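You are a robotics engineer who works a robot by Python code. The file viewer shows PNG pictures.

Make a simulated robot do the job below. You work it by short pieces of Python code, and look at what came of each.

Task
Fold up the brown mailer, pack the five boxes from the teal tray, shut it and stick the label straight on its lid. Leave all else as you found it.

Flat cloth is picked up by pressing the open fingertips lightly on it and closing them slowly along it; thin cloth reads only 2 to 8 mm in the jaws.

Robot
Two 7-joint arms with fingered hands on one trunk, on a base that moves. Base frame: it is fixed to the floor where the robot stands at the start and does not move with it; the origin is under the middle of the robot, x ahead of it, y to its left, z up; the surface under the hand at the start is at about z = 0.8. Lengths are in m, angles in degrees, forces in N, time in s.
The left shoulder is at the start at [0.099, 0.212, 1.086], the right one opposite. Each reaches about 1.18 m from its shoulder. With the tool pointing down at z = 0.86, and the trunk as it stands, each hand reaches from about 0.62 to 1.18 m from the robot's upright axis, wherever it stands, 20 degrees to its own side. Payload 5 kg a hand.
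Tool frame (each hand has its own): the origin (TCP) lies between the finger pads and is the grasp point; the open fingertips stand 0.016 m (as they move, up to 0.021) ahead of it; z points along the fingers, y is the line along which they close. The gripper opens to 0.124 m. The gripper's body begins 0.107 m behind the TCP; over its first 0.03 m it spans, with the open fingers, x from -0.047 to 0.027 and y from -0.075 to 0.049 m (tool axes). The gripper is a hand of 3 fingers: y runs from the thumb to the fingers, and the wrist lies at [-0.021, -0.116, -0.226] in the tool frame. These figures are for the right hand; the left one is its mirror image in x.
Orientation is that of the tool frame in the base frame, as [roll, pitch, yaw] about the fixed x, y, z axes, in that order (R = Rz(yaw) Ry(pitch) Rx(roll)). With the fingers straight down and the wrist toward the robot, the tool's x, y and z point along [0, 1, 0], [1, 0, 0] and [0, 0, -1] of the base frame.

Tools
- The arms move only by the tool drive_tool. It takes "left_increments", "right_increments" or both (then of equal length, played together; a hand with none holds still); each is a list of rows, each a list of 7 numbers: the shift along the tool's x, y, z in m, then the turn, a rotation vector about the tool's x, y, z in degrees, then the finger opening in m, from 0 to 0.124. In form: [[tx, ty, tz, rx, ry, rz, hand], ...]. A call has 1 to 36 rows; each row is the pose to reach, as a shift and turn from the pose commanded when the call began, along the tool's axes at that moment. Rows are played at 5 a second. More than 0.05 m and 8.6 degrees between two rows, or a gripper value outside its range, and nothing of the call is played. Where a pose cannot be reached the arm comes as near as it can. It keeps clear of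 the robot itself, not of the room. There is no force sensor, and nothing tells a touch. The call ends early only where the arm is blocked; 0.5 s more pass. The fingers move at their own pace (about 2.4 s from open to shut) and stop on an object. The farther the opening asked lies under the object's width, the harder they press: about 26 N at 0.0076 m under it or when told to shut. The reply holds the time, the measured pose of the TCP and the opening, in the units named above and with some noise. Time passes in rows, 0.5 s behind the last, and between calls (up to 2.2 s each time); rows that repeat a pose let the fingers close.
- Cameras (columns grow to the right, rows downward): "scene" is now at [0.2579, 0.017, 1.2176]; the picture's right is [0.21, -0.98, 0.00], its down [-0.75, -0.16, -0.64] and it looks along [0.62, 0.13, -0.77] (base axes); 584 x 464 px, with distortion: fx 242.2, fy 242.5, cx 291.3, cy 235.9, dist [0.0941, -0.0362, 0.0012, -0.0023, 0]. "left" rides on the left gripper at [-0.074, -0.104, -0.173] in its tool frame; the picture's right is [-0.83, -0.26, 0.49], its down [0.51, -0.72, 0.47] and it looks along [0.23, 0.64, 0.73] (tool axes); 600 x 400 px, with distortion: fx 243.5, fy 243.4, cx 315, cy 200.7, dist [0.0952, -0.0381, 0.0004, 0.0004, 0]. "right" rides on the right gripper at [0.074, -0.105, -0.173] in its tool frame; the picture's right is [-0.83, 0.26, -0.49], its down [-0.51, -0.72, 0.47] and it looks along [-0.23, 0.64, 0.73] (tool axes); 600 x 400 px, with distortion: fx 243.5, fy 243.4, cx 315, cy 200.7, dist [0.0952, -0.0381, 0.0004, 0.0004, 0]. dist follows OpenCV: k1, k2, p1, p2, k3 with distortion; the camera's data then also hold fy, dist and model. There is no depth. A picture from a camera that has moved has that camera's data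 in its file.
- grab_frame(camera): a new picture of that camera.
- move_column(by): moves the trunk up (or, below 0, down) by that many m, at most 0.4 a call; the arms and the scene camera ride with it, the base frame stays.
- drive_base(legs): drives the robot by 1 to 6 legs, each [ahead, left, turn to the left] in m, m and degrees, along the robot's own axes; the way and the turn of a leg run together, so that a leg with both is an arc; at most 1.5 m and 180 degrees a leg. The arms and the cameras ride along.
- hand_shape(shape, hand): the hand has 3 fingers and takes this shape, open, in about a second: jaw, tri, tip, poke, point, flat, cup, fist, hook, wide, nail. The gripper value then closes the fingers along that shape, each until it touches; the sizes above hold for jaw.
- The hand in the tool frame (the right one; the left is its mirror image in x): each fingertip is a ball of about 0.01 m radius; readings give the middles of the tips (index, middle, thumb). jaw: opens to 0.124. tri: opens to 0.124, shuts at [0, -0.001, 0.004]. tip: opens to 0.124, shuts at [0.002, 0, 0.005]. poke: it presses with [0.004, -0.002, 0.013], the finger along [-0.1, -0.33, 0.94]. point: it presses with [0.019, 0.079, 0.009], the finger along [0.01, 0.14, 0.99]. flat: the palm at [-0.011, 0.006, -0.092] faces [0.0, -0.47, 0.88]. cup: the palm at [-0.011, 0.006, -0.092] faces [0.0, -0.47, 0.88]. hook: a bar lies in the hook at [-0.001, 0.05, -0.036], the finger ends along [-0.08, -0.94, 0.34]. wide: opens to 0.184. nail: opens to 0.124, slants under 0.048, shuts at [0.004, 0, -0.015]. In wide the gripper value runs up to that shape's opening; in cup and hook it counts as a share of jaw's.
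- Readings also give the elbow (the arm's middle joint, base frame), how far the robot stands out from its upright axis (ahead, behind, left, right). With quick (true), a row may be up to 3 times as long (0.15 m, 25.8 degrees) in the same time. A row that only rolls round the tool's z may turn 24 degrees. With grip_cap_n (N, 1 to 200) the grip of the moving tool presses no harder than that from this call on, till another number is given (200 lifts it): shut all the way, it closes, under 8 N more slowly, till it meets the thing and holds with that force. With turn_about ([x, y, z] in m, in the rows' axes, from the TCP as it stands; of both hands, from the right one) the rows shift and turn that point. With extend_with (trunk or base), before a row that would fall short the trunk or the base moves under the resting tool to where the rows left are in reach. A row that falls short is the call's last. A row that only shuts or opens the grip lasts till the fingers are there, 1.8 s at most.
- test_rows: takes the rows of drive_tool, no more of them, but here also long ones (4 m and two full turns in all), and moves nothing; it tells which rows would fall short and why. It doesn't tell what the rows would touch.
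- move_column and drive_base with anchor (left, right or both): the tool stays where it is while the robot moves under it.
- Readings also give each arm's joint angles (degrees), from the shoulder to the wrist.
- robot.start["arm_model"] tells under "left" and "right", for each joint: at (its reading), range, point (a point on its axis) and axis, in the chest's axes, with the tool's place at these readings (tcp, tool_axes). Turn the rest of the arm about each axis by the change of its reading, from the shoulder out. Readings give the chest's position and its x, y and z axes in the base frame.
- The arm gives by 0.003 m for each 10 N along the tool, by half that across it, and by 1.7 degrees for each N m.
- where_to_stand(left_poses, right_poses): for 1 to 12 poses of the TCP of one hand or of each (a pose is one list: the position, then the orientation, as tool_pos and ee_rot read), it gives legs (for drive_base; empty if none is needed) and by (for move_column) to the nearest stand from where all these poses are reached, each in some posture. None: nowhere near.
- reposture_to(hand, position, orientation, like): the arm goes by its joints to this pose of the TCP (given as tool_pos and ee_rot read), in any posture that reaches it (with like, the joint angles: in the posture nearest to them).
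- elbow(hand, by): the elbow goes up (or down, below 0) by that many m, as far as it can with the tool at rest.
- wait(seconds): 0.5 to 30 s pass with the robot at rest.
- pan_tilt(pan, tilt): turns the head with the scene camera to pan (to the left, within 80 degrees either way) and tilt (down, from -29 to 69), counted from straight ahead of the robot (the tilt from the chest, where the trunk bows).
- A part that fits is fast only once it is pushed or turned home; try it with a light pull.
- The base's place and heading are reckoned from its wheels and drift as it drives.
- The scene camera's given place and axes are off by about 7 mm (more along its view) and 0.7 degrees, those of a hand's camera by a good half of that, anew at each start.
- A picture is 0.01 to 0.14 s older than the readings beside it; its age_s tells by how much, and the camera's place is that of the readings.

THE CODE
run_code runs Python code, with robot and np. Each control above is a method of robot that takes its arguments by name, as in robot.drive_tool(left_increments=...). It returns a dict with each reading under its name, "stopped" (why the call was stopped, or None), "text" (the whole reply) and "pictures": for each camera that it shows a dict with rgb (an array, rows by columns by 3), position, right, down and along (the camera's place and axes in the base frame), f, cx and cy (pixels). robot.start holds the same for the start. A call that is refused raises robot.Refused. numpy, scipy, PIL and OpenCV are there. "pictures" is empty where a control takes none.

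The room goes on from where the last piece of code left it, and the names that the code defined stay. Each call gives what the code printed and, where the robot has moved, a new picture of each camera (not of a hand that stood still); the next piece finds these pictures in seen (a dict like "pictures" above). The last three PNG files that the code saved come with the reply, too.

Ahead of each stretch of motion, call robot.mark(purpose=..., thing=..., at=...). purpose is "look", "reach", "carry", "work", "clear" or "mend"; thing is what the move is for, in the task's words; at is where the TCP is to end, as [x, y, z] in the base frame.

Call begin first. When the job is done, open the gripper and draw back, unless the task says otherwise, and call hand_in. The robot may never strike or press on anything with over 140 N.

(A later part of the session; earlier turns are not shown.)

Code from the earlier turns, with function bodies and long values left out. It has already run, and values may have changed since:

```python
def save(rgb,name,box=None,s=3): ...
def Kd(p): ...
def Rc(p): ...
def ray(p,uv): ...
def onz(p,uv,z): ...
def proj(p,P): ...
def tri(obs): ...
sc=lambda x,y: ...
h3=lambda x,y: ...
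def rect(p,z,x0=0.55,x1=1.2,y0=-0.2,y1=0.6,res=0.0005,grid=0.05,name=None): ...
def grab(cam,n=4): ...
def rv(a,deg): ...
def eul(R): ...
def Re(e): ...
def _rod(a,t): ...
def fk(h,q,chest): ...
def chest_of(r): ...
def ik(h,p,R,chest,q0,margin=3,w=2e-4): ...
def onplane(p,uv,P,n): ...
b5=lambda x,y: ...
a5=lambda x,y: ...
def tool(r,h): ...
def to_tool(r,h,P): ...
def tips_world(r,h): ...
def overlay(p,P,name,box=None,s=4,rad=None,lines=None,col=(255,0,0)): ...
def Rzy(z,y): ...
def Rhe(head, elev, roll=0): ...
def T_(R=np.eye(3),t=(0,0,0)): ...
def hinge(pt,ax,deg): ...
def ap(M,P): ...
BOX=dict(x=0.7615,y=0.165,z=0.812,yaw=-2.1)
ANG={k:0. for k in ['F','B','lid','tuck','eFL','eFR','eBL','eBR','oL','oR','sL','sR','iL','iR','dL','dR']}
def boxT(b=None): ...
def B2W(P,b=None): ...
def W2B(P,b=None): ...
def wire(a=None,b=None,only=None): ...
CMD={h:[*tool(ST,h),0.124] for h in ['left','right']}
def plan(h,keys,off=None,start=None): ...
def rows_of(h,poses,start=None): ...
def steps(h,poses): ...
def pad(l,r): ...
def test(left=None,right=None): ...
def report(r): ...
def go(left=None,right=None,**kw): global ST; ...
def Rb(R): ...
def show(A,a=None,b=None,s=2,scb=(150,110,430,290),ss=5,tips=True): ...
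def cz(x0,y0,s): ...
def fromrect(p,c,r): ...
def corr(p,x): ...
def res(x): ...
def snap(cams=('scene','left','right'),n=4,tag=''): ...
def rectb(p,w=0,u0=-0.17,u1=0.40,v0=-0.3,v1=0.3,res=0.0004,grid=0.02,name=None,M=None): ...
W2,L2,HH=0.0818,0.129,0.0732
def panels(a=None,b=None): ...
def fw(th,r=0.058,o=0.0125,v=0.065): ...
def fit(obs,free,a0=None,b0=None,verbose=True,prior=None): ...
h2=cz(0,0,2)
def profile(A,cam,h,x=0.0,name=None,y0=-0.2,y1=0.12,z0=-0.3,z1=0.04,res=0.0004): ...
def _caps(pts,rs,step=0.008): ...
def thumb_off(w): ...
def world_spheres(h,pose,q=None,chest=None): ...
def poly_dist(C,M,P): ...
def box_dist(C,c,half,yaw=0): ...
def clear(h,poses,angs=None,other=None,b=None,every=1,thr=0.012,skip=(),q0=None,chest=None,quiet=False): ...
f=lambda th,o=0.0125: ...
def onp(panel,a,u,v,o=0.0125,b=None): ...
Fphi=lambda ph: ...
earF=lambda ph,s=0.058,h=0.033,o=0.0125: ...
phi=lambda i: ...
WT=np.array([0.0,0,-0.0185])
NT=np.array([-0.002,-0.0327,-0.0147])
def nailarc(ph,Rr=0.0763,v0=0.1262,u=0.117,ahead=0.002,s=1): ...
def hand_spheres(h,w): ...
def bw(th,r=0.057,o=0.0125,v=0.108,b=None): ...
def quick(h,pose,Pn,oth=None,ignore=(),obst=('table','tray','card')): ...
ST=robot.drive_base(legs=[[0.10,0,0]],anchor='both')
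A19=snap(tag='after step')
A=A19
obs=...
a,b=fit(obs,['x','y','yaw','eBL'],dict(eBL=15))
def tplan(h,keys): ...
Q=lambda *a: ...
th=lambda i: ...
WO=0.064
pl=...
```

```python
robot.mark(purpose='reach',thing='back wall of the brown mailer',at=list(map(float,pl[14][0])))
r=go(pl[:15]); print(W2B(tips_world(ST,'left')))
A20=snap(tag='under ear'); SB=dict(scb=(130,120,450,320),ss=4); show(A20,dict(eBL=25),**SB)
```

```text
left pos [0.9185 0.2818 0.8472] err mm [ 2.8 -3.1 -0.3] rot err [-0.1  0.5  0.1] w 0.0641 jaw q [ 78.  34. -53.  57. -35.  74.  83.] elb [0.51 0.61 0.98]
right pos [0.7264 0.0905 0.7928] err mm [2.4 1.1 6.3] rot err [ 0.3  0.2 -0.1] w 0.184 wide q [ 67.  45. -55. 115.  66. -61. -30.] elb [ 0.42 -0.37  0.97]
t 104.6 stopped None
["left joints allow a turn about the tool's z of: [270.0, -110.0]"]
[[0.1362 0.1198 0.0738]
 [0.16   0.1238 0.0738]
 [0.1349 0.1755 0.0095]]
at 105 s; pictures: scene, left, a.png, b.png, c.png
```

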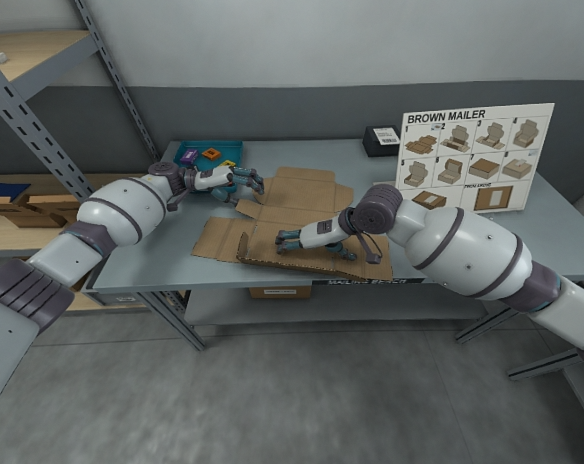

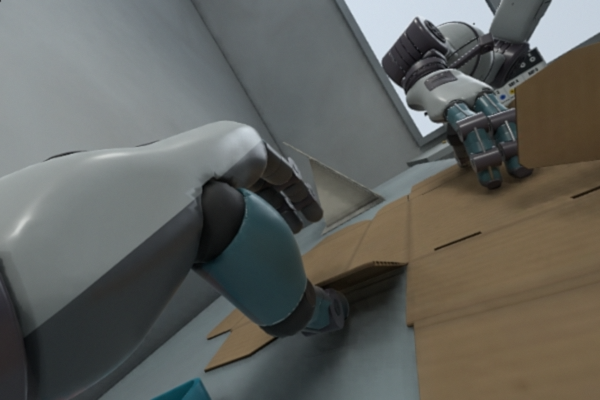

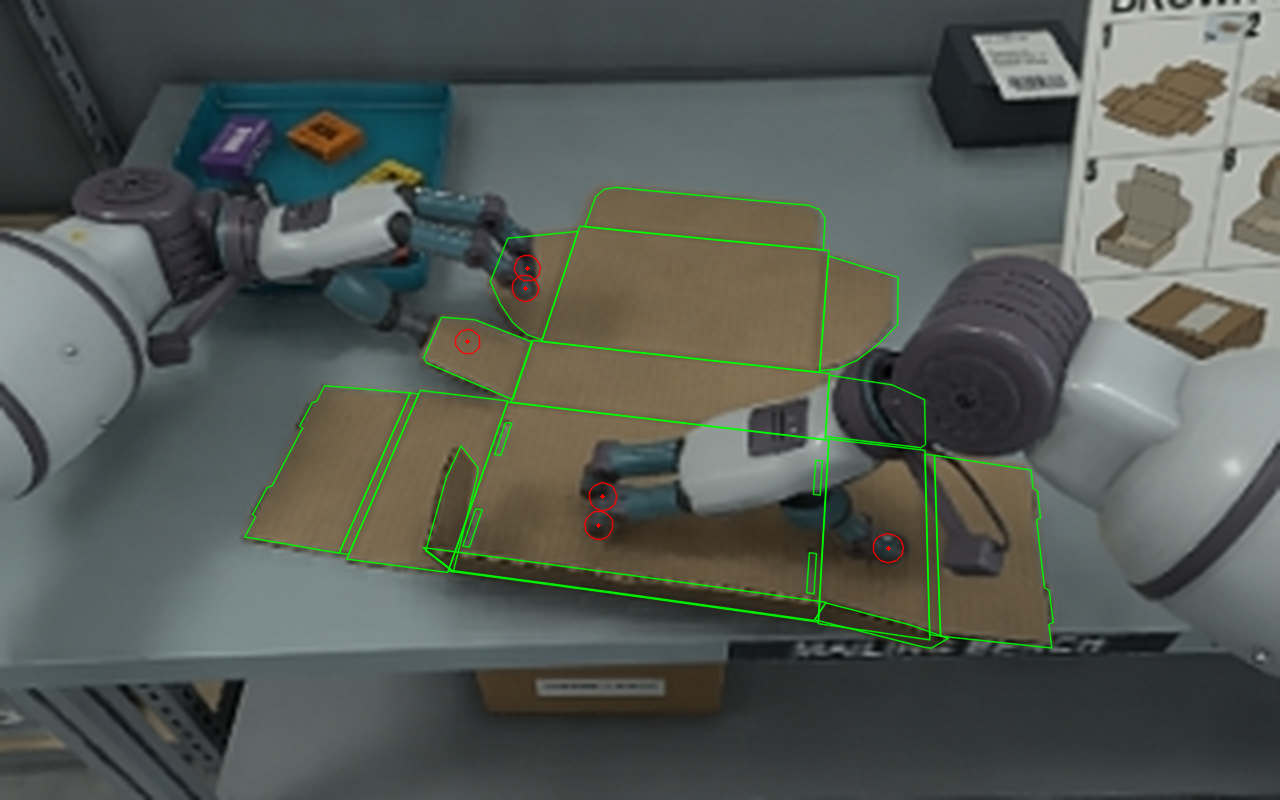

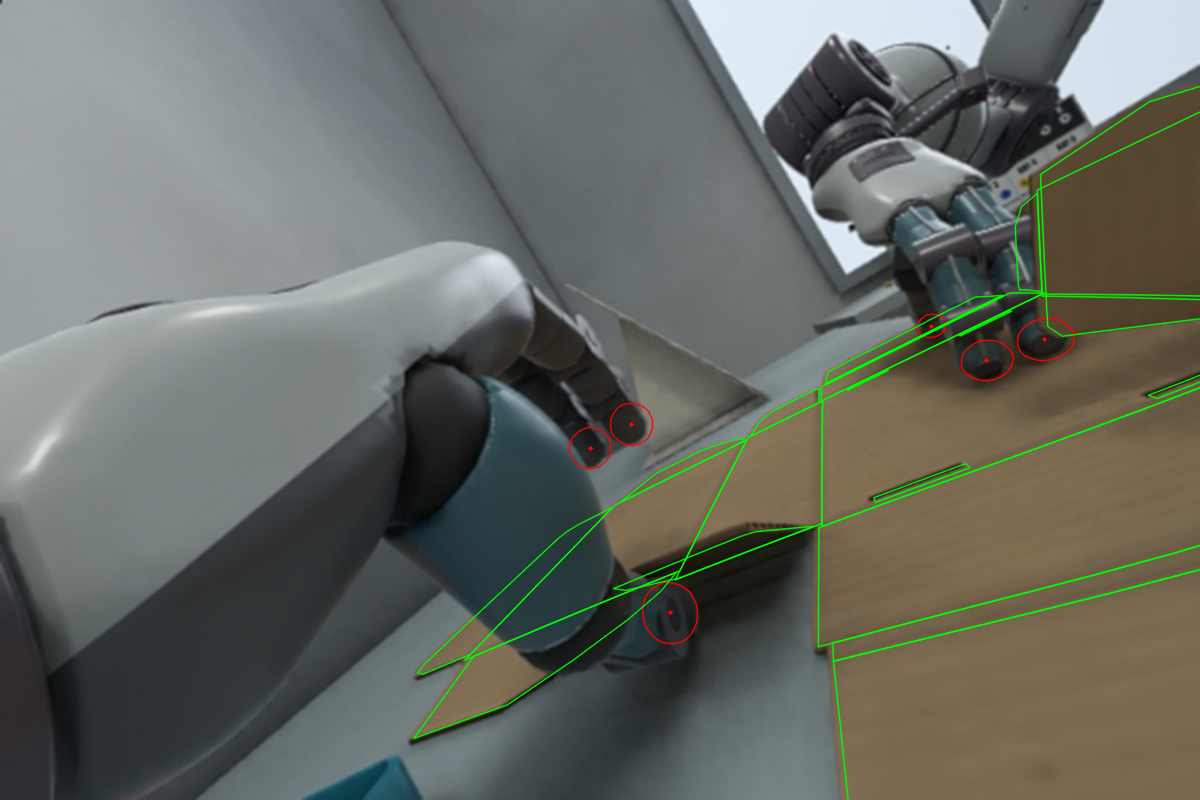

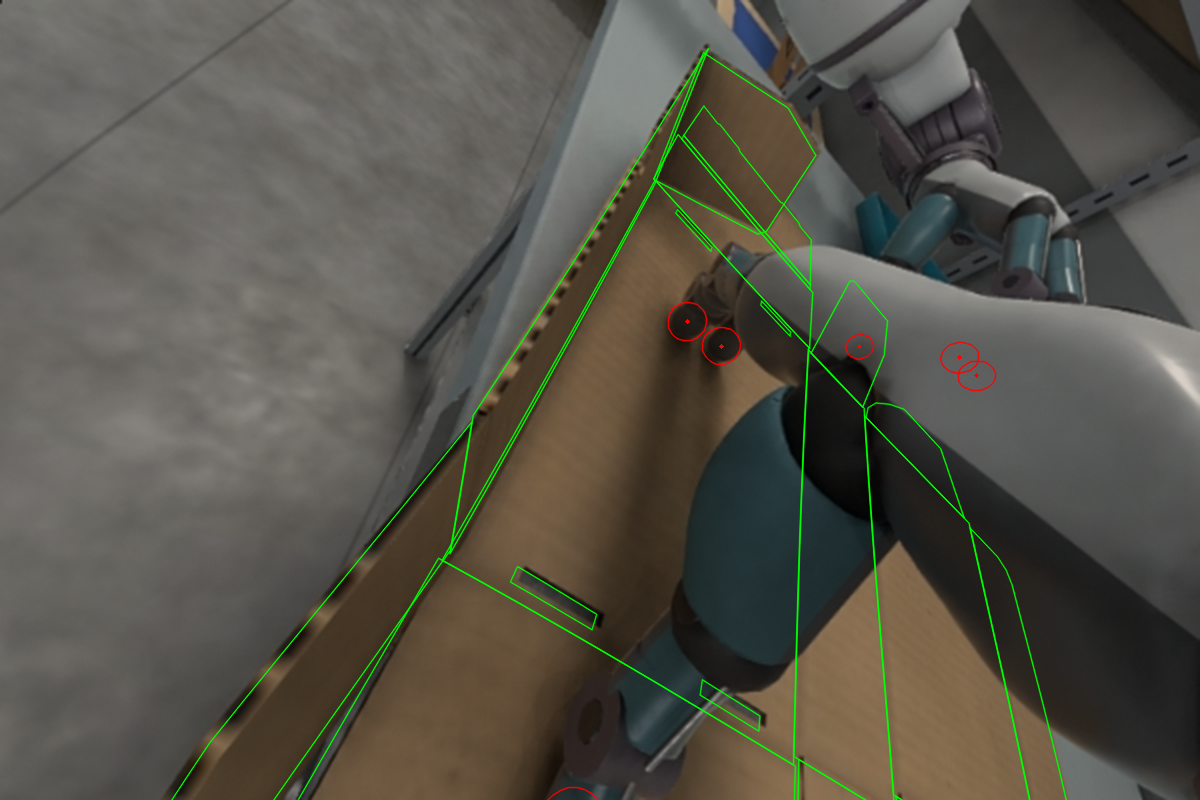

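```python
CMD['left'][0]=CMD['left'][0]+[0.0026,-0.0022,0]
CMD['right'][0]=CMD['right'][0]+[0.002,-0.001,0]
pl=tplan('left',[(2,B2W([0.137,0.148,0.0105]),Q(-80,39.5,1),WO),(3,B2W([0.138,0.116,0.012]),Q(-80,38,4),WO),
  (3,bw(42,v=0.112),Q(-80,33,14),WO),(3,bw(60,v=0.112),Q(-82,30,32),WO),(3,bw(73,v=0.112),Q(-84,29,48),WO)])
robot.mark(purpose='work',thing='back wall of the brown mailer',at=list(map(float,pl[-1][0])))
r=go(pl); print(W2B(tips_world(ST,'left')))
A21=snap(tag='back 75'); SB=dict(scb=(130,90,450,320),ss=4); show(A21,dict(B=75,eBL=20),**SB)
```

```text
left pos [0.8503 0.241  0.8786] err mm [-1.4  1.3 -0.2] rot err [ 0.  -0.1  0.2] w 0.064 jaw q [ 81.  27. -51.  55. -40. 102.  45.] elb [0.54 0.56 0.98]
right pos [0.7266 0.0901 0.7927] err mm [0.6 1.7 6.2] rot err [ 0.3  0.2 -0.1] w 0.1842 wide q [ 67.  45. -55. 115.  66. -61. -30.] elb [ 0.42 -0.37  0.97]
t 108.6 stopped None
["left joints allow a turn about the tool's z of: [220.0, -170.0]"]
[[0.0432 0.0815 0.0924]
 [0.0598 0.0742 0.1083]
 [0.1095 0.1143 0.0498]]
at 109 s; pictures: scene, left, a.png, b.png, c.png
```

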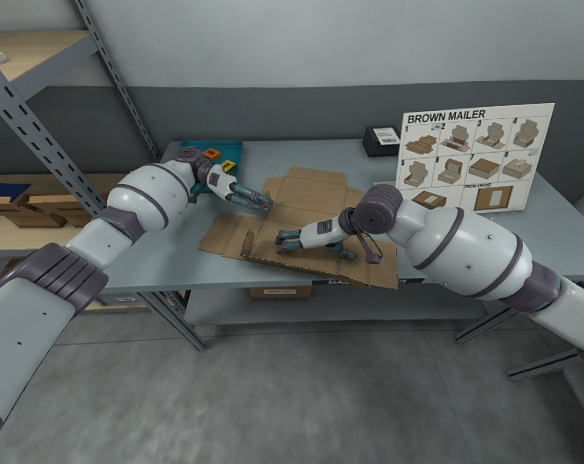

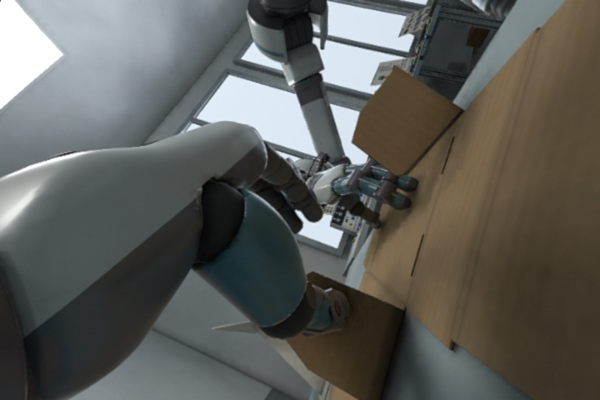

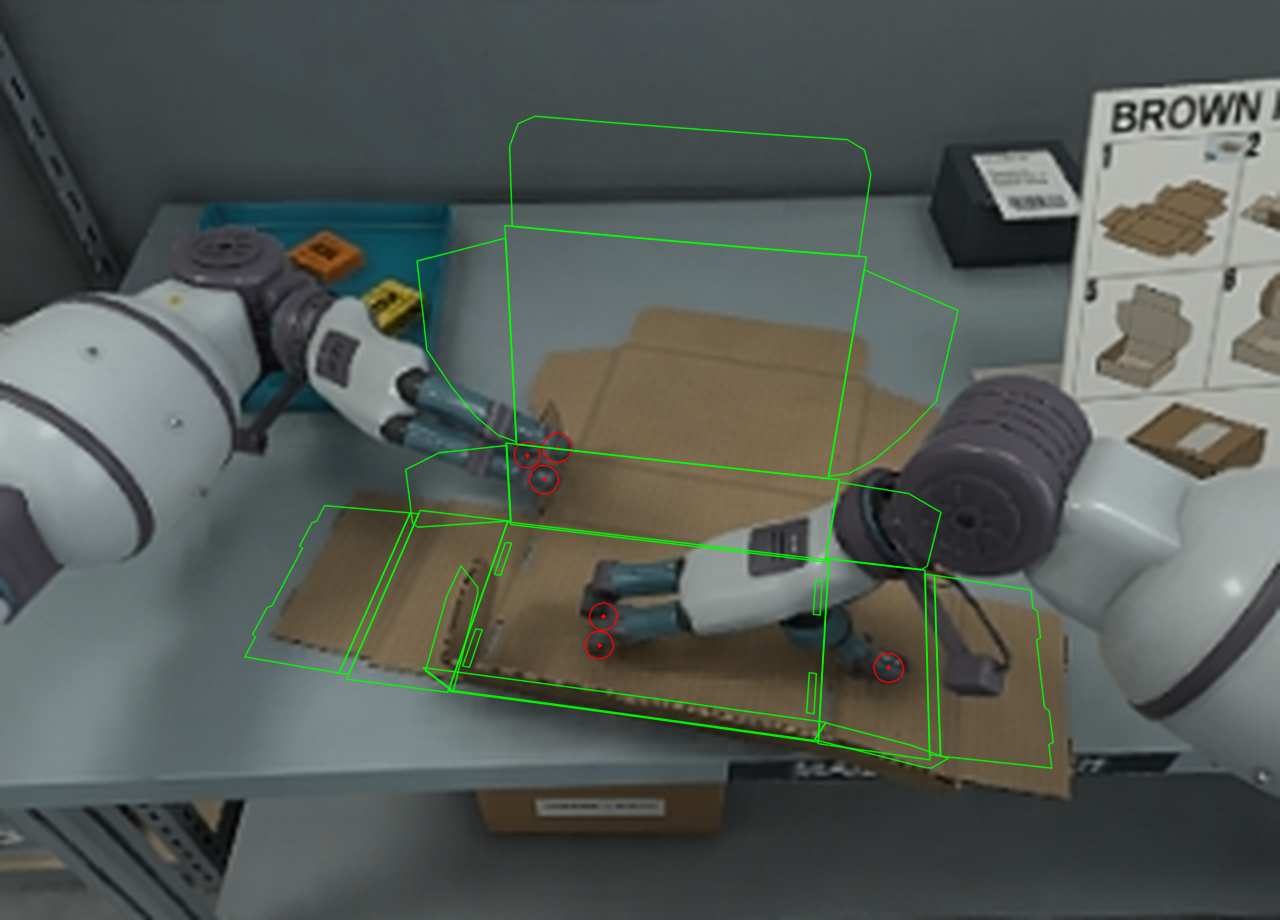

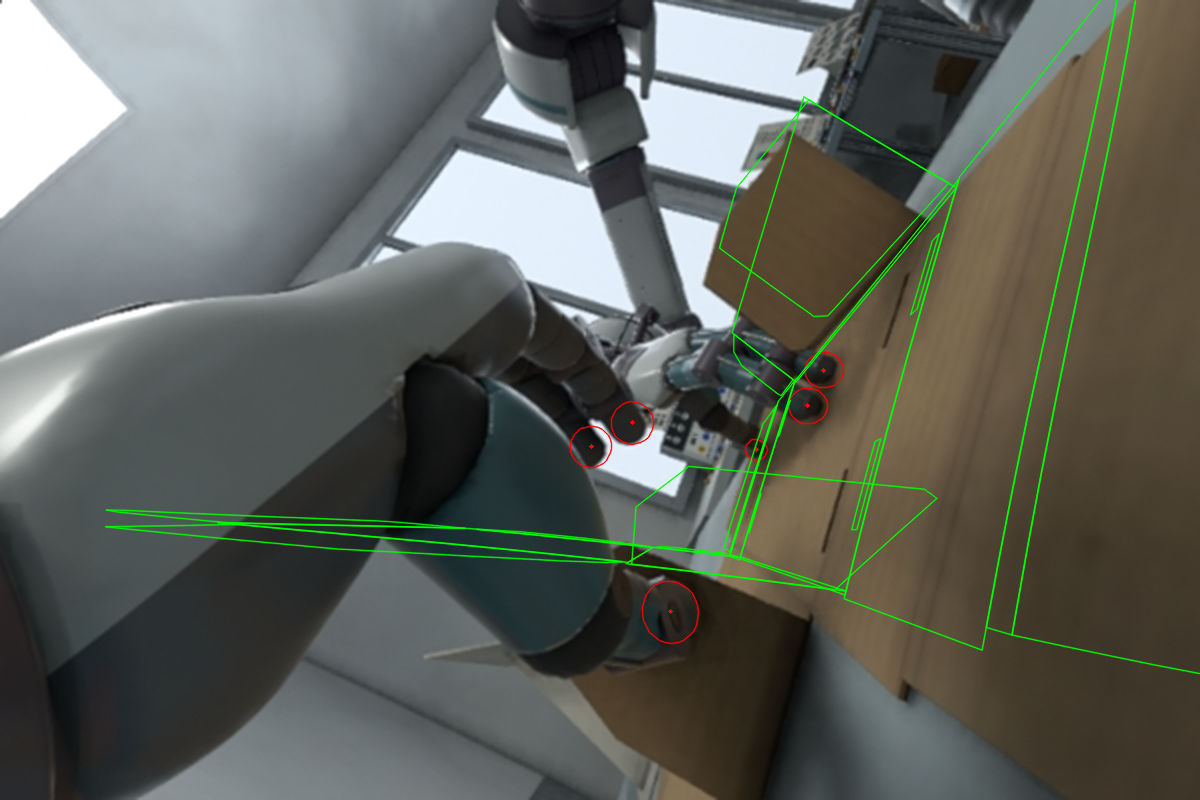

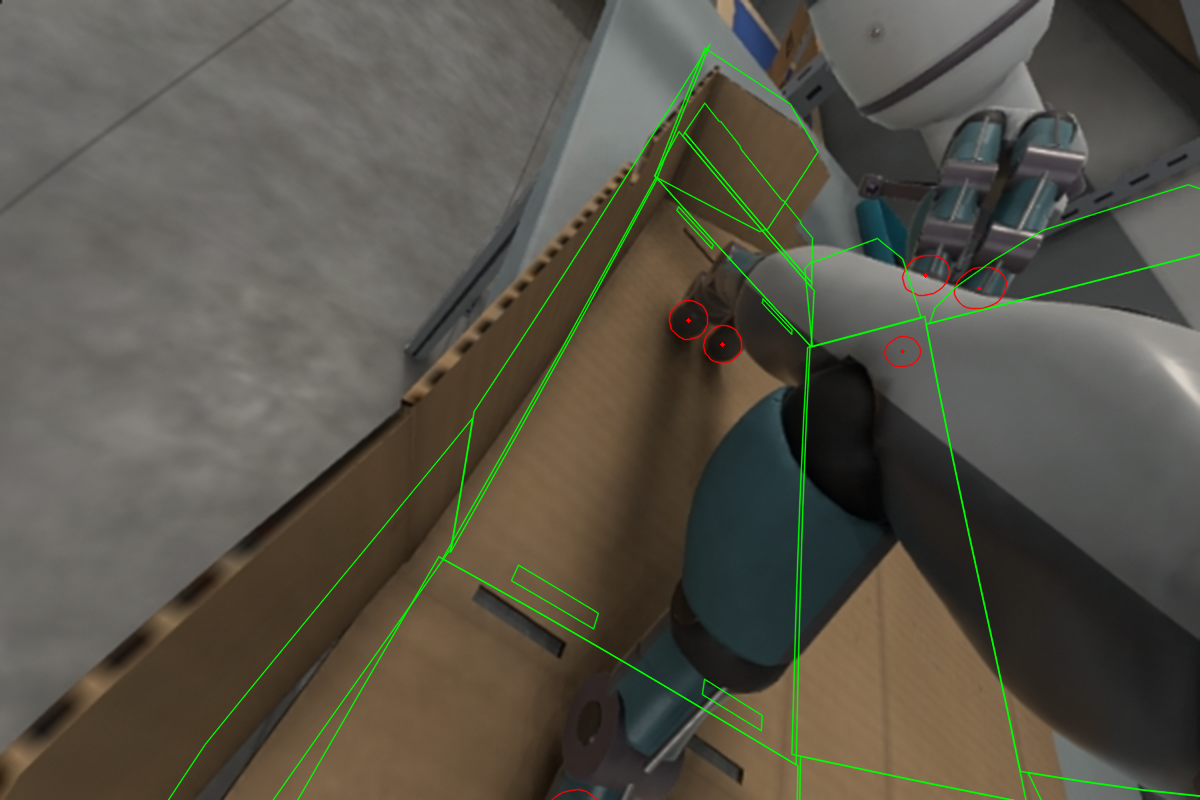

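```python
A=A21; s4=cz(130,90,4)
obs=[(A['scene'],'iL',(.0757,.2793),s4(353,493)),(A['scene'],'iL',(-.0757,.2793),s4(272,636)),(A['scene'],'iR',(-.0757,-.2793),s4(1069,797)),(A['scene'],'dL',(.286,.181),s4(546,354)),
(A['right'],'floor',(-.0433,-.1225),h2(519,622)),(A['right'],'F',(-.155,-.1262),h2(412,404)),(A['right'],'F',(-.155,.1262),h2(718,72)),(A['right'],'eFL',(-.137,.2025),h2(829,174)),
(A['left'],'floor',(.0433,.1225),h2(835,511)),(A['left'],'floor',(-.0433,.1225),h2(896,311)),(A['left'],'oL',(.083,.202),h2(906,698)),(A['left'],'eBL',(.089,.2025,-.003),h2(622,545)),(A['left'],'eFL',(-.137,.2025,-.003),h2(705,285))]
a,b=fit(obs,['x','y','yaw','F','eFL','eBL'],dict(eBL=80),dict(BOX,y=0.135,yaw=-13)); BOX.update(b); ANG.update(eBL=a['eBL'],F=a['F'])
show(A21,dict(),**SB); print(W2B(tips_world(ST,'left')),W2B(tips_world(ST,'right')))
```

```text
{'x': (np.float64(0.7537), np.float64(0.4)), 'y': (np.float64(0.1412), np.float64(0.4)), 'yaw': (np.float64(-13.9882), np.float64(0.1)), 'F': (np.float64(68.4), np.float64(0.6)), 'eFL': (np.float64(93.2), np.float64(3.1)), 'eBL': (np.float64(97.2), np.float64(3.0))}
res [1.7 0.6 0.4 0.8 0.3 2.4 3.4 2.1 3.2 3.9 1.3 3.  2.5]
[[0.0356 0.0994 0.0924]
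 [0.0527 0.0933 0.1083]
 [0.0992 0.1371 0.0498]] [[-0.0357  0.043   0.008 ]
 [-0.0121  0.0465  0.0108]
 [-0.0079 -0.1598  0.0089]]
at 109 s; pictures: a.png, b.png, c.png
```

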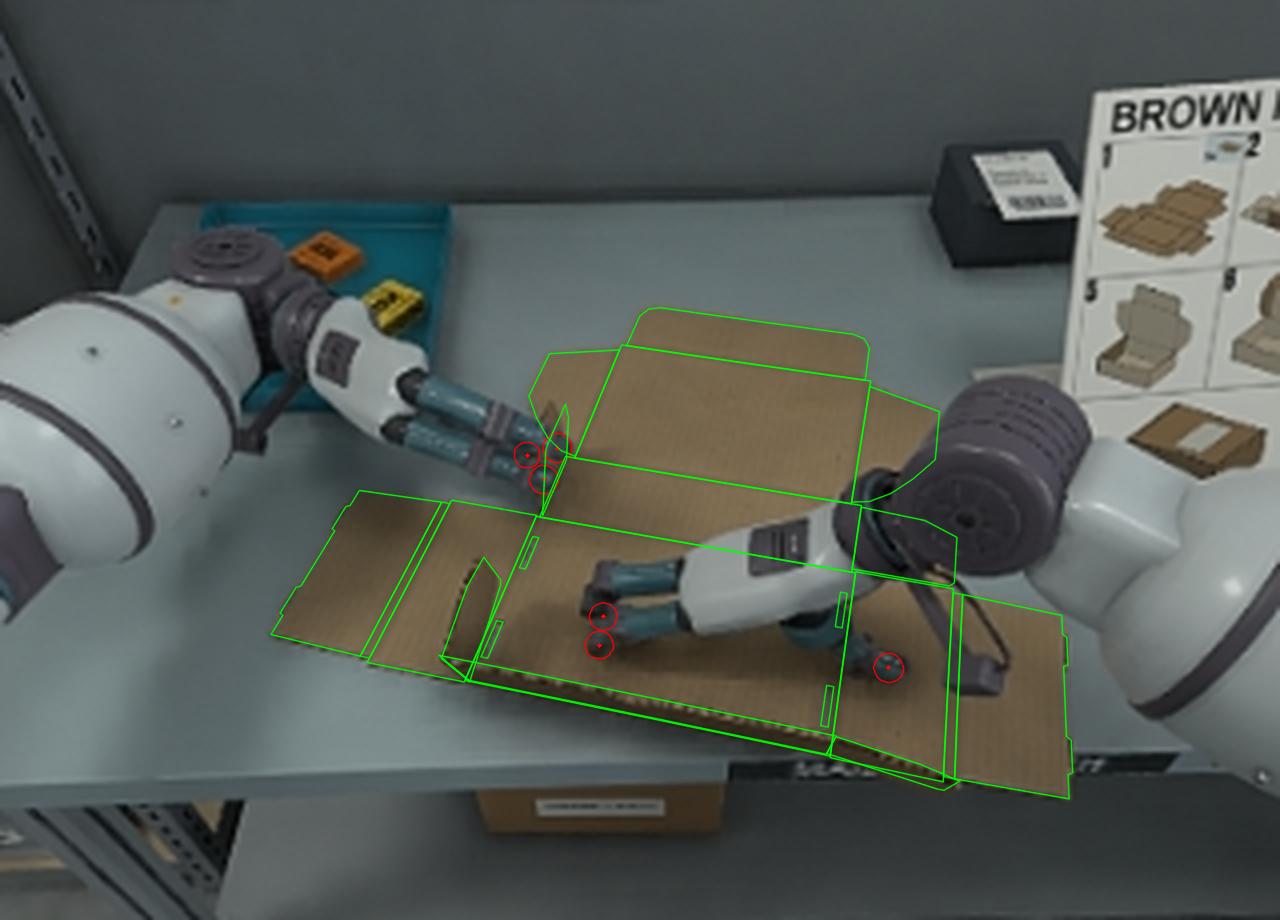

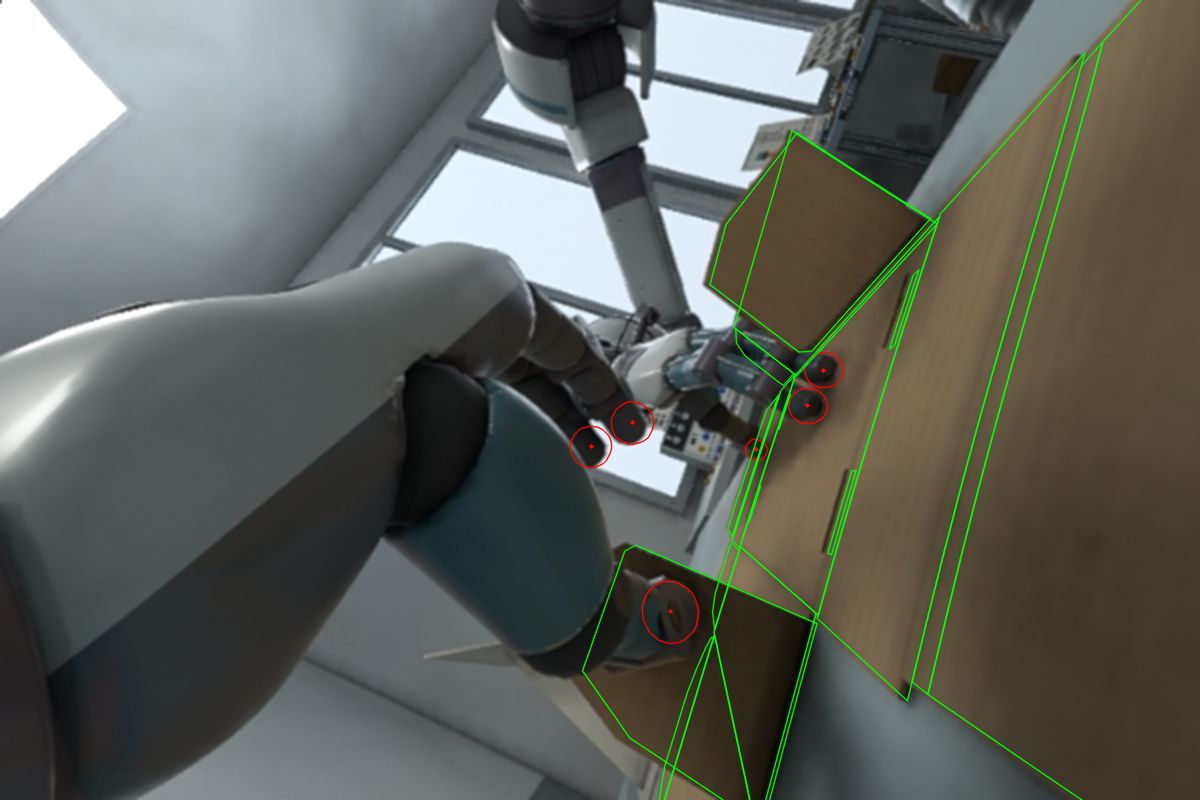

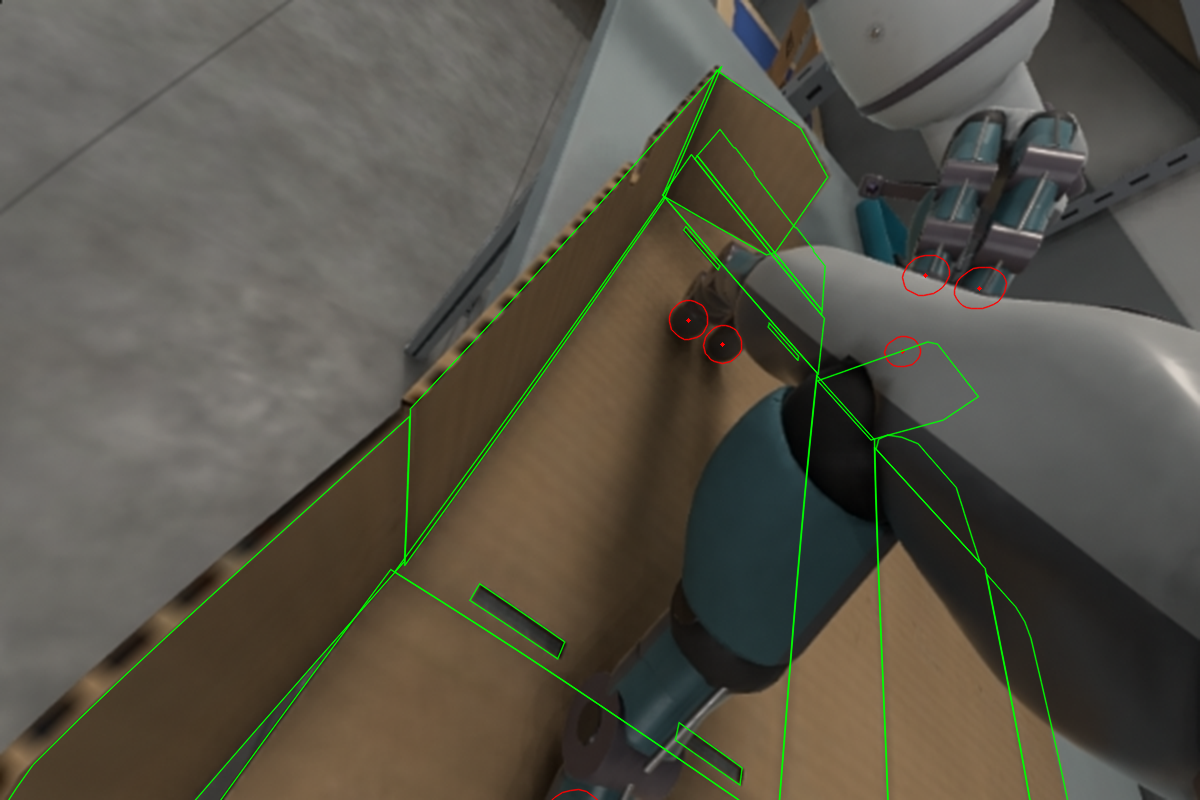

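```python
BOX['y']-=0.0008; ANG.update(eBL=90,eFL=92)
RH=Rb(rv([0,1,0],-19)@rv([1,0,0],-1.5)@Rhe(90,90))
p0,R0,_=CMD['right']; c0=p0+R0@WT
pr=plan('right',[(3,c0+[0,0,0.014],None,None),(4,B2W([-0.024,-0.06,0.019]),RH,None),(5,B2W([-0.024,-0.06,-0.0025]),RH,None)],off=WT)
PT_=np.array([0,0,0.0045])
def earB(th,ph,h=0.042,s=0.05,o=0.0): return onp('eBL',dict(B=th,eBL=ph),W2+h,0.1262+s,o)
RP=lambda pitch,e=72:Rb(rv([0,1,0],-pitch)@Rhe(-90,e))
pl=tplan('left',[(7,earB(0,80,h=0.036,o=0.0125),Q(-88,45,12),0.07),(6,earB(0,80,o=0.0125),RP(0),0.04)])
pl+=plan('left',[(5,earB(0,82),RP(0),0.0)],off=PT_,start=pl[-1])
clear('left',pl,dict(eBL=80),other=pr,every=2,thr=0.008); print(steps('left',pl))
ths=[0,20,40,60,78,90]
pw=plan('left',[(n,earB(t,82+4*t/90),RP(36*t/90),0.0) for n,t in zip([3,2,2,2,3],ths[1:])],off=PT_,start=pl[-1])
clear('left',pw,lambda i:dict(B=float(np.interp(i,[-1,2,4,6,8,11],ths)),eBL=84),other=[pr[-1]],every=2,thr=0.012)
for t in (110,120,130): print(t); clear('right',[pr[-1]],dict(B=t),thr=0.008,skip=('floor','oR','sR','iR'))
```

```text
index-eBL: min 0.3 mm at row 17 (rows 16..17)
  middle-eBL: min 0.3 mm at row 17 (rows 16..17)
  thumb-eBL: min -8.9 mm at row 0 (rows 0..17)
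  end q [ 93.  31. -68.  64. -58.  77.  97.] elbow [0.57 0.59 1.06]
(np.float64(0.006625277373318902), np.float64(6.382621420505004))
  index-eBL: min -3.0 mm at row 0 (rows 0..11)
  index-eFL: min 12.0 mm at row 11 (rows 11..11)
  middle-eBL: min -3.2 mm at row 0 (rows 0..11)
  thumb-eBL: min -3.5 mm at row 10 (rows 0..11)
  end q [ 73.  51. -57. 101. -66.  48.  78.] elbow [0.42 0.72 1.02]
110
  index-table: min -14.5 mm at row 0 (rows 0..0)
  middle-table: min -7.9 mm at row 0 (rows 0..0)
  thumb-table: min -7.3 mm at row 0 (rows 0..0)
  wrist-dR: min 5.9 mm at row 0 (rows 0..0)
  end q [ 63.  46. -54. 120.  49. -60. -21.] elbow [ 0.4  -0.37  0.95]
120
  index-table: min -14.5 mm at row 0 (rows 0..0)
  middle-table: min -7.9 mm at row 0 (rows 0..0)
  palm-dR: min -2.6 mm at row 0 (rows 0..0)
  palm-lid: min 6.3 mm at row 0 (rows 0..0)
  thumb-table: min -7.3 mm at row 0 (rows 0..0)
  wrist-dR: min -12.0 mm at row 0 (rows 0..0)
  end q [ 63.  46. -54. 120.  49. -60. -21.] elbow [ 0.4  -0.37  0.95]
130
  index-table: min -14.5 mm at row 0 (rows 0..0)
  middle-table: min -7.9 mm at row 0 (rows 0..0)
  palm-dR: min -37.0 mm at row 0 (rows 0..0)
  palm-lid: min -23.7 mm at row 0 (rows 0..0)
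  palm-tuck: min -7.6 mm at row 0 (rows 0..0)
  thumb-table: min -7.3 mm at row 0 (rows 0..0)
  wrist-dR: min 0.5 mm at row 0 (rows 0..0)
  wrist-tuck: min 3.6 mm at row 0 (rows 0..0)
  end q [ 63.  46. -54. 120.  49. -60. -21.] elbow [ 0.4  -0.37  0.95]
at 109 s; pictures: none, as the robot has not moved
```

```python
pr=plan('right',[(3,c0+[0,0,0.014],None,None),(4,B2W([-0.024,-0.06,0.019]),RH,None),(5,B2W([-0.024,-0.06,0.0]),RH,None)],off=WT)
robot.mark(purpose='reach',thing='back left ear of the brown mailer',at=list(map(float,pl[-1][0])))
r=go(pl[:13],pr)
r=go(pl[13:]+[pl[-1]]*2,grip_cap_n=18); print(ST['left_fingertips'],W2B(tips_world(ST,'left')),W2B(tips_world(ST,'right')))
A22=snap(tag='pinch ear'); show(A22,dict(eBL=82),**SB)
```

```text
left pos [0.9015 0.2277 0.8614] err mm [-1.3  1.2 -0.1] rot err [-0.1  0.  -0. ] w 0.0405 jaw q [ 93.  31. -69.  65. -58.  76.  98.] elb [0.57 0.59 1.07]
right pos [0.7199 0.0879 0.7934] err mm [-1.8  1.8  8.2] rot err [ 1.4 -0.1 -0. ] w 0.1841 wide q [ 64.  46. -55. 121.  50. -59. -20.] elb [ 0.4  -0.38  0.96]
t 111.6 stopped None
["left joints allow a turn about the tool's z of: [290.0, -50.0]", "right joints allow a turn about the tool's z of: [180.0, -220.0]"]
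left pos [0.907  0.242  0.8582] err mm [0.6 0.9 3.1] rot err [-0.3  0.1 -0. ] w 0.0131 jaw q [ 93.  31. -68.  63. -58.  77.  96.] elb [0.57 0.59 1.07]
right pos [0.7216 0.0895 0.7948] err mm [-0.1  3.4  9.6] rot err [ 1.8 -0.2 -0.5] w 0.1834 wide q [ 63.  46. -54. 121.  50. -59. -20.] elb [ 0.4  -0.38  0.96]
t 113.6 stopped None
["left joints allow a turn about the tool's z of: [280.0, -50.0]"]
[[-0.0077, 0.011, 0.0035], [0.0158, 0.0133, 0.0036], [-0.0013, -0.0082, 0.0014]] [[0.1165 0.1241 0.0556]
 [0.14   0.1218 0.0563]
 [0.1229 0.1429 0.0516]] [[-0.0319  0.0451  0.0087]
 [-0.0088  0.0447  0.0144]
 [-0.027  -0.1598  0.0093]]
at 114 s; pictures: scene, right, left, a.png, b.png, c.png
```

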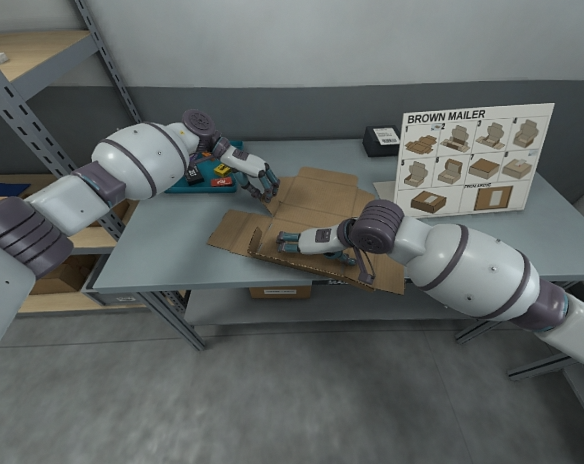

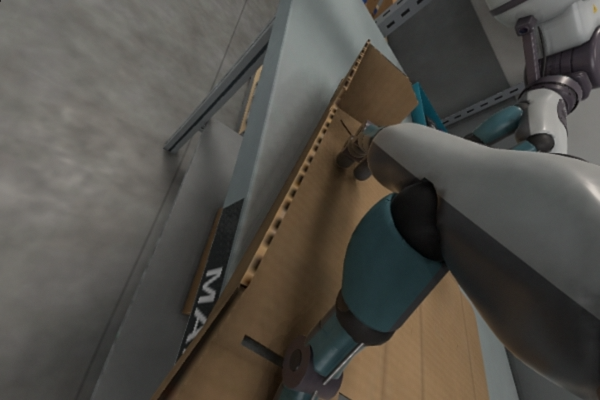

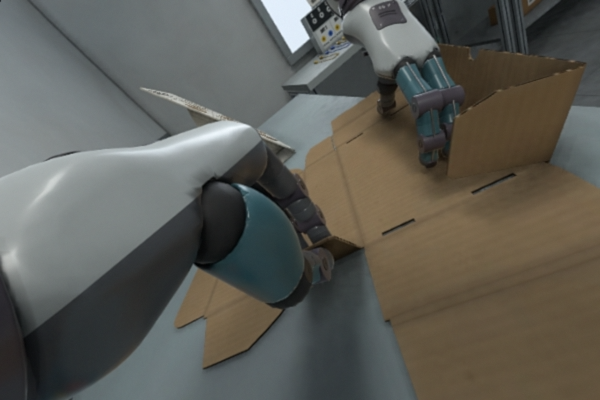

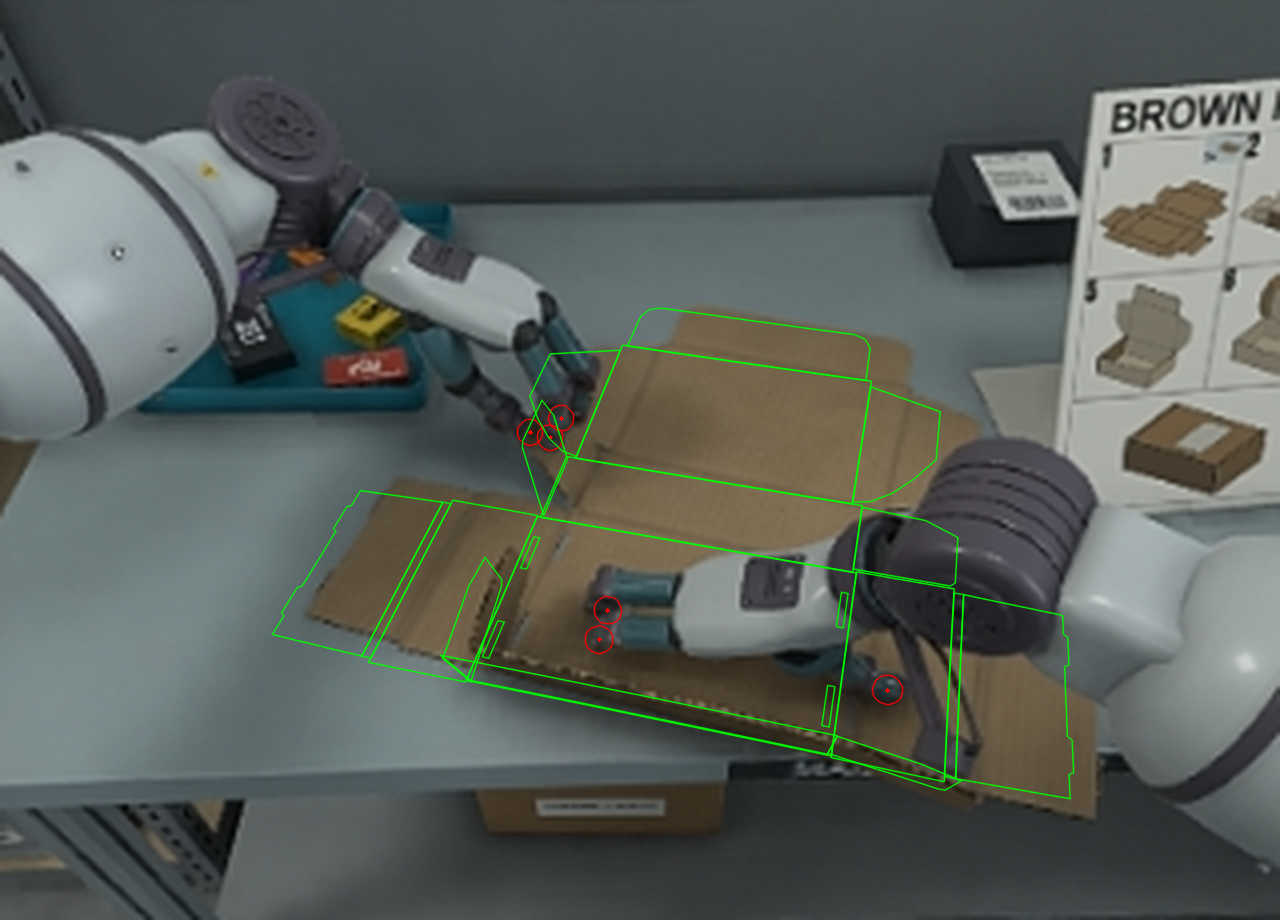

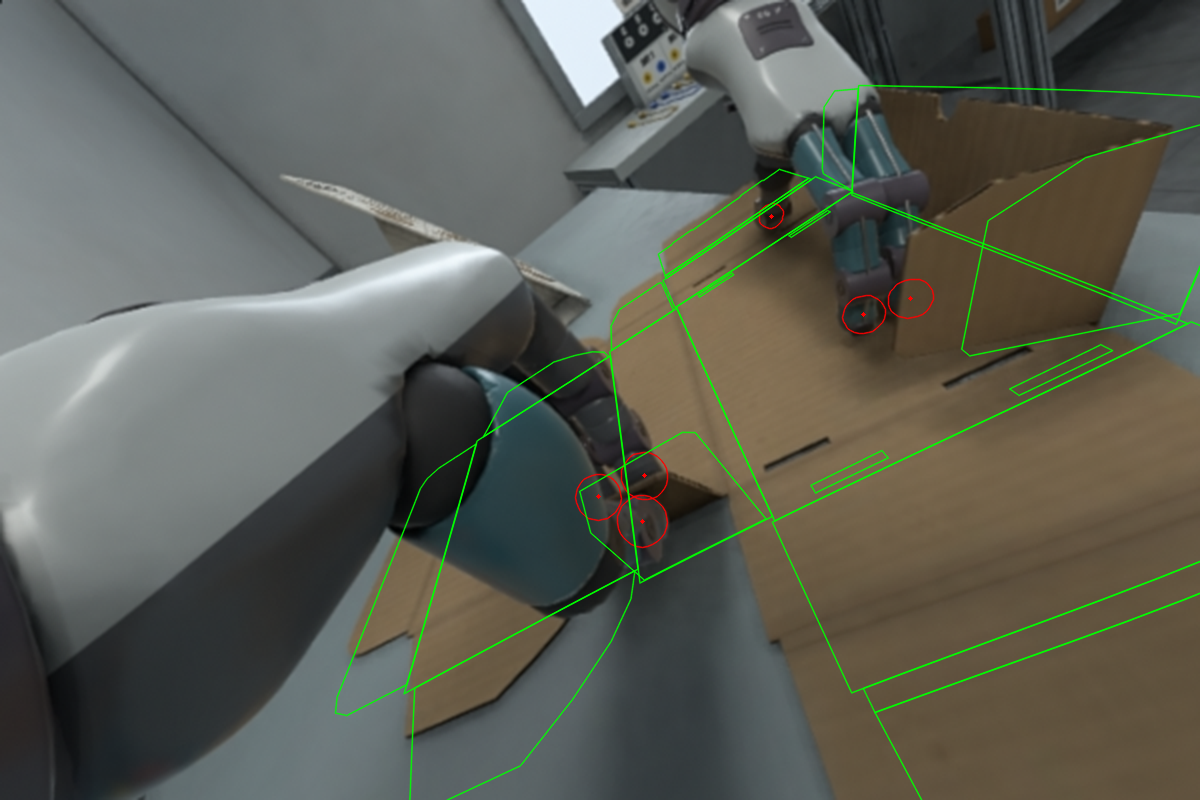

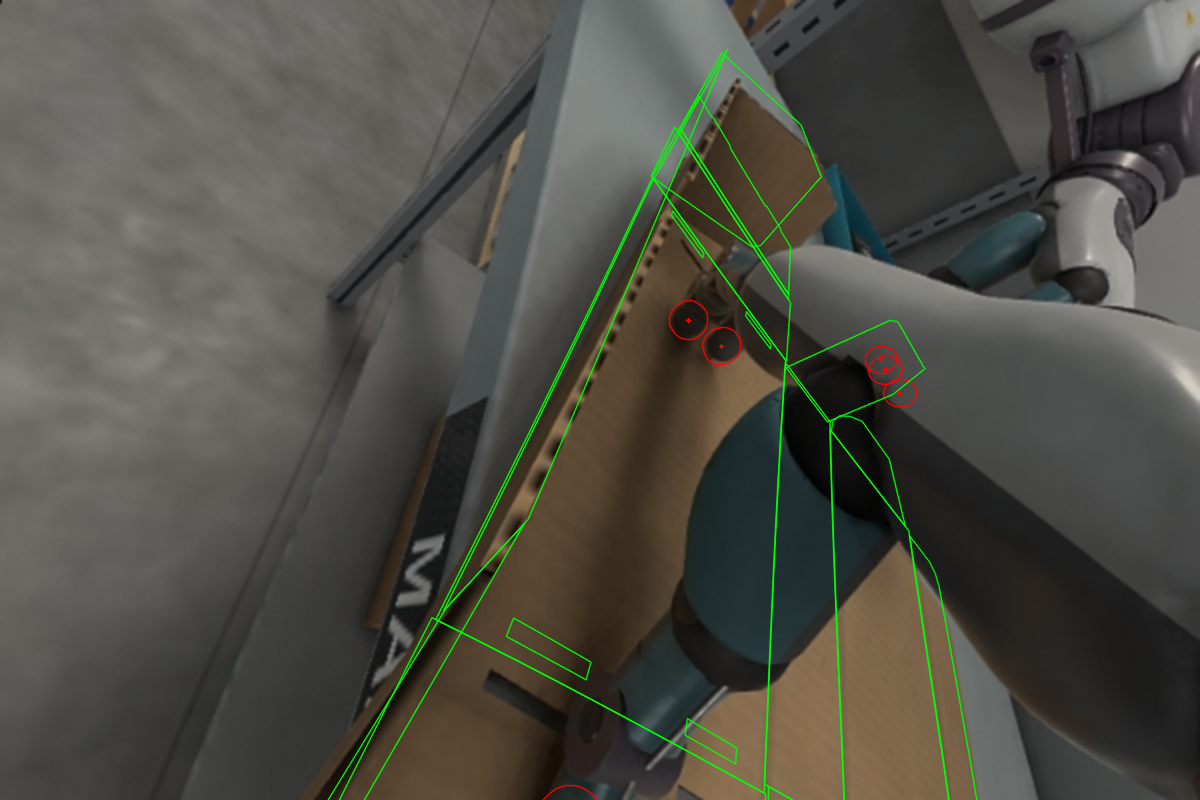

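```python
A=A22
obs=[(A['scene'],'iL',(.0757,.2793),s4(395,478)),(A['scene'],'iL',(-.0757,.2793),s4(307,615)),(A['scene'],'iR',(-.0757,-.2793),s4(1094,817)),
(A['right'],'F',(-.155,-.1262),h2(494,572)),(A['right'],'F',(-.155,.1262),h2(741,86)),
(A['left'],'floor',(.0433,.1225),h2(797,454)),(A['left'],'floor',(-.0433,.1225),h2(988,369)),(A['left'],'oL',(.083,.202),h2(770,640)),(A['left'],'dL',(.286,.181),h2(407,734)),(A['left'],'floor',(.084,.1265),h2(725,494))]
a,b=fit(obs,['x','y','yaw'],None,dict(BOX,y=0.12,yaw=-17.5)); BOX.update(b)
print(W2B(tips_world(ST,'left')),W2B(tips_world(ST,'right')))
B1=dict(BOX); B2=dict(x=0.768,y=0.165,z=BOX['z'],yaw=-3.0)
Mrel=boxT(B2)@np.linalg.inv(boxT(B1)); pL,RL,_=CMD['left']
RLn=rv([0,0,1],B2['yaw']+14.0)@RL
pl=plan('left',[(3,None,None,None),(10,ap(Mrel,pL+[0,0,0.0025]),RLn,None)])
RH=boxT(B2)[:3,:3]@rv([0,1,0],-19)@rv([1,0,0],-1.5)@Rhe(90,90)
p0,R0,_=CMD['right']; c0=p0+R0@WT
pr=plan('right',[(3,c0+[0,0,0.019],None,None),(10,B2W([-0.022,-0.06,0.02],B2),RH,None)],off=WT)
test(pl,pr)
robot.mark(purpose='mend',thing='brown mailer',at=list(map(float,pl[-1][0])))
r=go(pl,pr); BOX.update(B2); print(ST['left_fingertips'],W2B(tips_world(ST,'left')))
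A23=snap(tag='squared'); show(A23,dict(eBL=68),**SB)
```

```text
{'x': (np.float64(0.7553), np.float64(0.5)), 'y': (np.float64(0.1215), np.float64(0.4)), 'yaw': (np.float64(-18.0571), np.float64(0.1))}
res [1.6 1.4 1.5 3.8 0.8 1.4 1.9 1.5 1.2 1. ]
[[0.1    0.1495 0.0556]
 [0.1236 0.149  0.0563]
 [0.105  0.1688 0.0516]] [[-0.0424  0.0603  0.0087]
 [-0.0193  0.0615  0.0144]
 [-0.023  -0.1438  0.0093]]
left 13 rows, max step [0.014 1.883]
right 13 rows, max step [0.008 1.881]
every row is in reach
left fingertips at the last pose, as now bent (base frame): [[0.874, 0.31, 0.857], [0.898, 0.307, 0.858], [0.882, 0.328, 0.853]]
right fingertips at the last pose, as now bent (base frame): [[0.741, 0.21, 0.825], [0.764, 0.209, 0.831], [0.736, 0.005, 0.831]]
left pos [0.8832 0.3182 0.8574] err mm [ 0.4 -1.5 -0.2] rot err [-0.6 -0.1 -0.2] w 0.0093 jaw q [ 89.  43. -66.  75. -57.  69. 102.] elb [0.51 0.68 1.07]
right pos [0.7496 0.1073 0.8111] err mm [0.7 1.9 5.9] rot err [ 0.4  0.1 -0.3] w 0.1834 wide q [ 70.  44. -56. 115.  61. -60. -35.] elb [ 0.44 -0.36  0.97]
t 116.7 stopped None
["left joints allow a turn about the tool's z of: [290.0, -50.0]", "right joints allow a turn about the tool's z of: [190.0, -200.0]"]
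[[-0.0082, 0.0097, 0.0043], [0.0164, 0.0128, 0.0034], [-0.0013, -0.0082, 0.0014]] [[0.0988 0.1485 0.0537]
 [0.1234 0.1457 0.0556]
 [0.1058 0.1663 0.0508]]
at 117 s; pictures: scene, right, left, a.png, b.png, c.png
```

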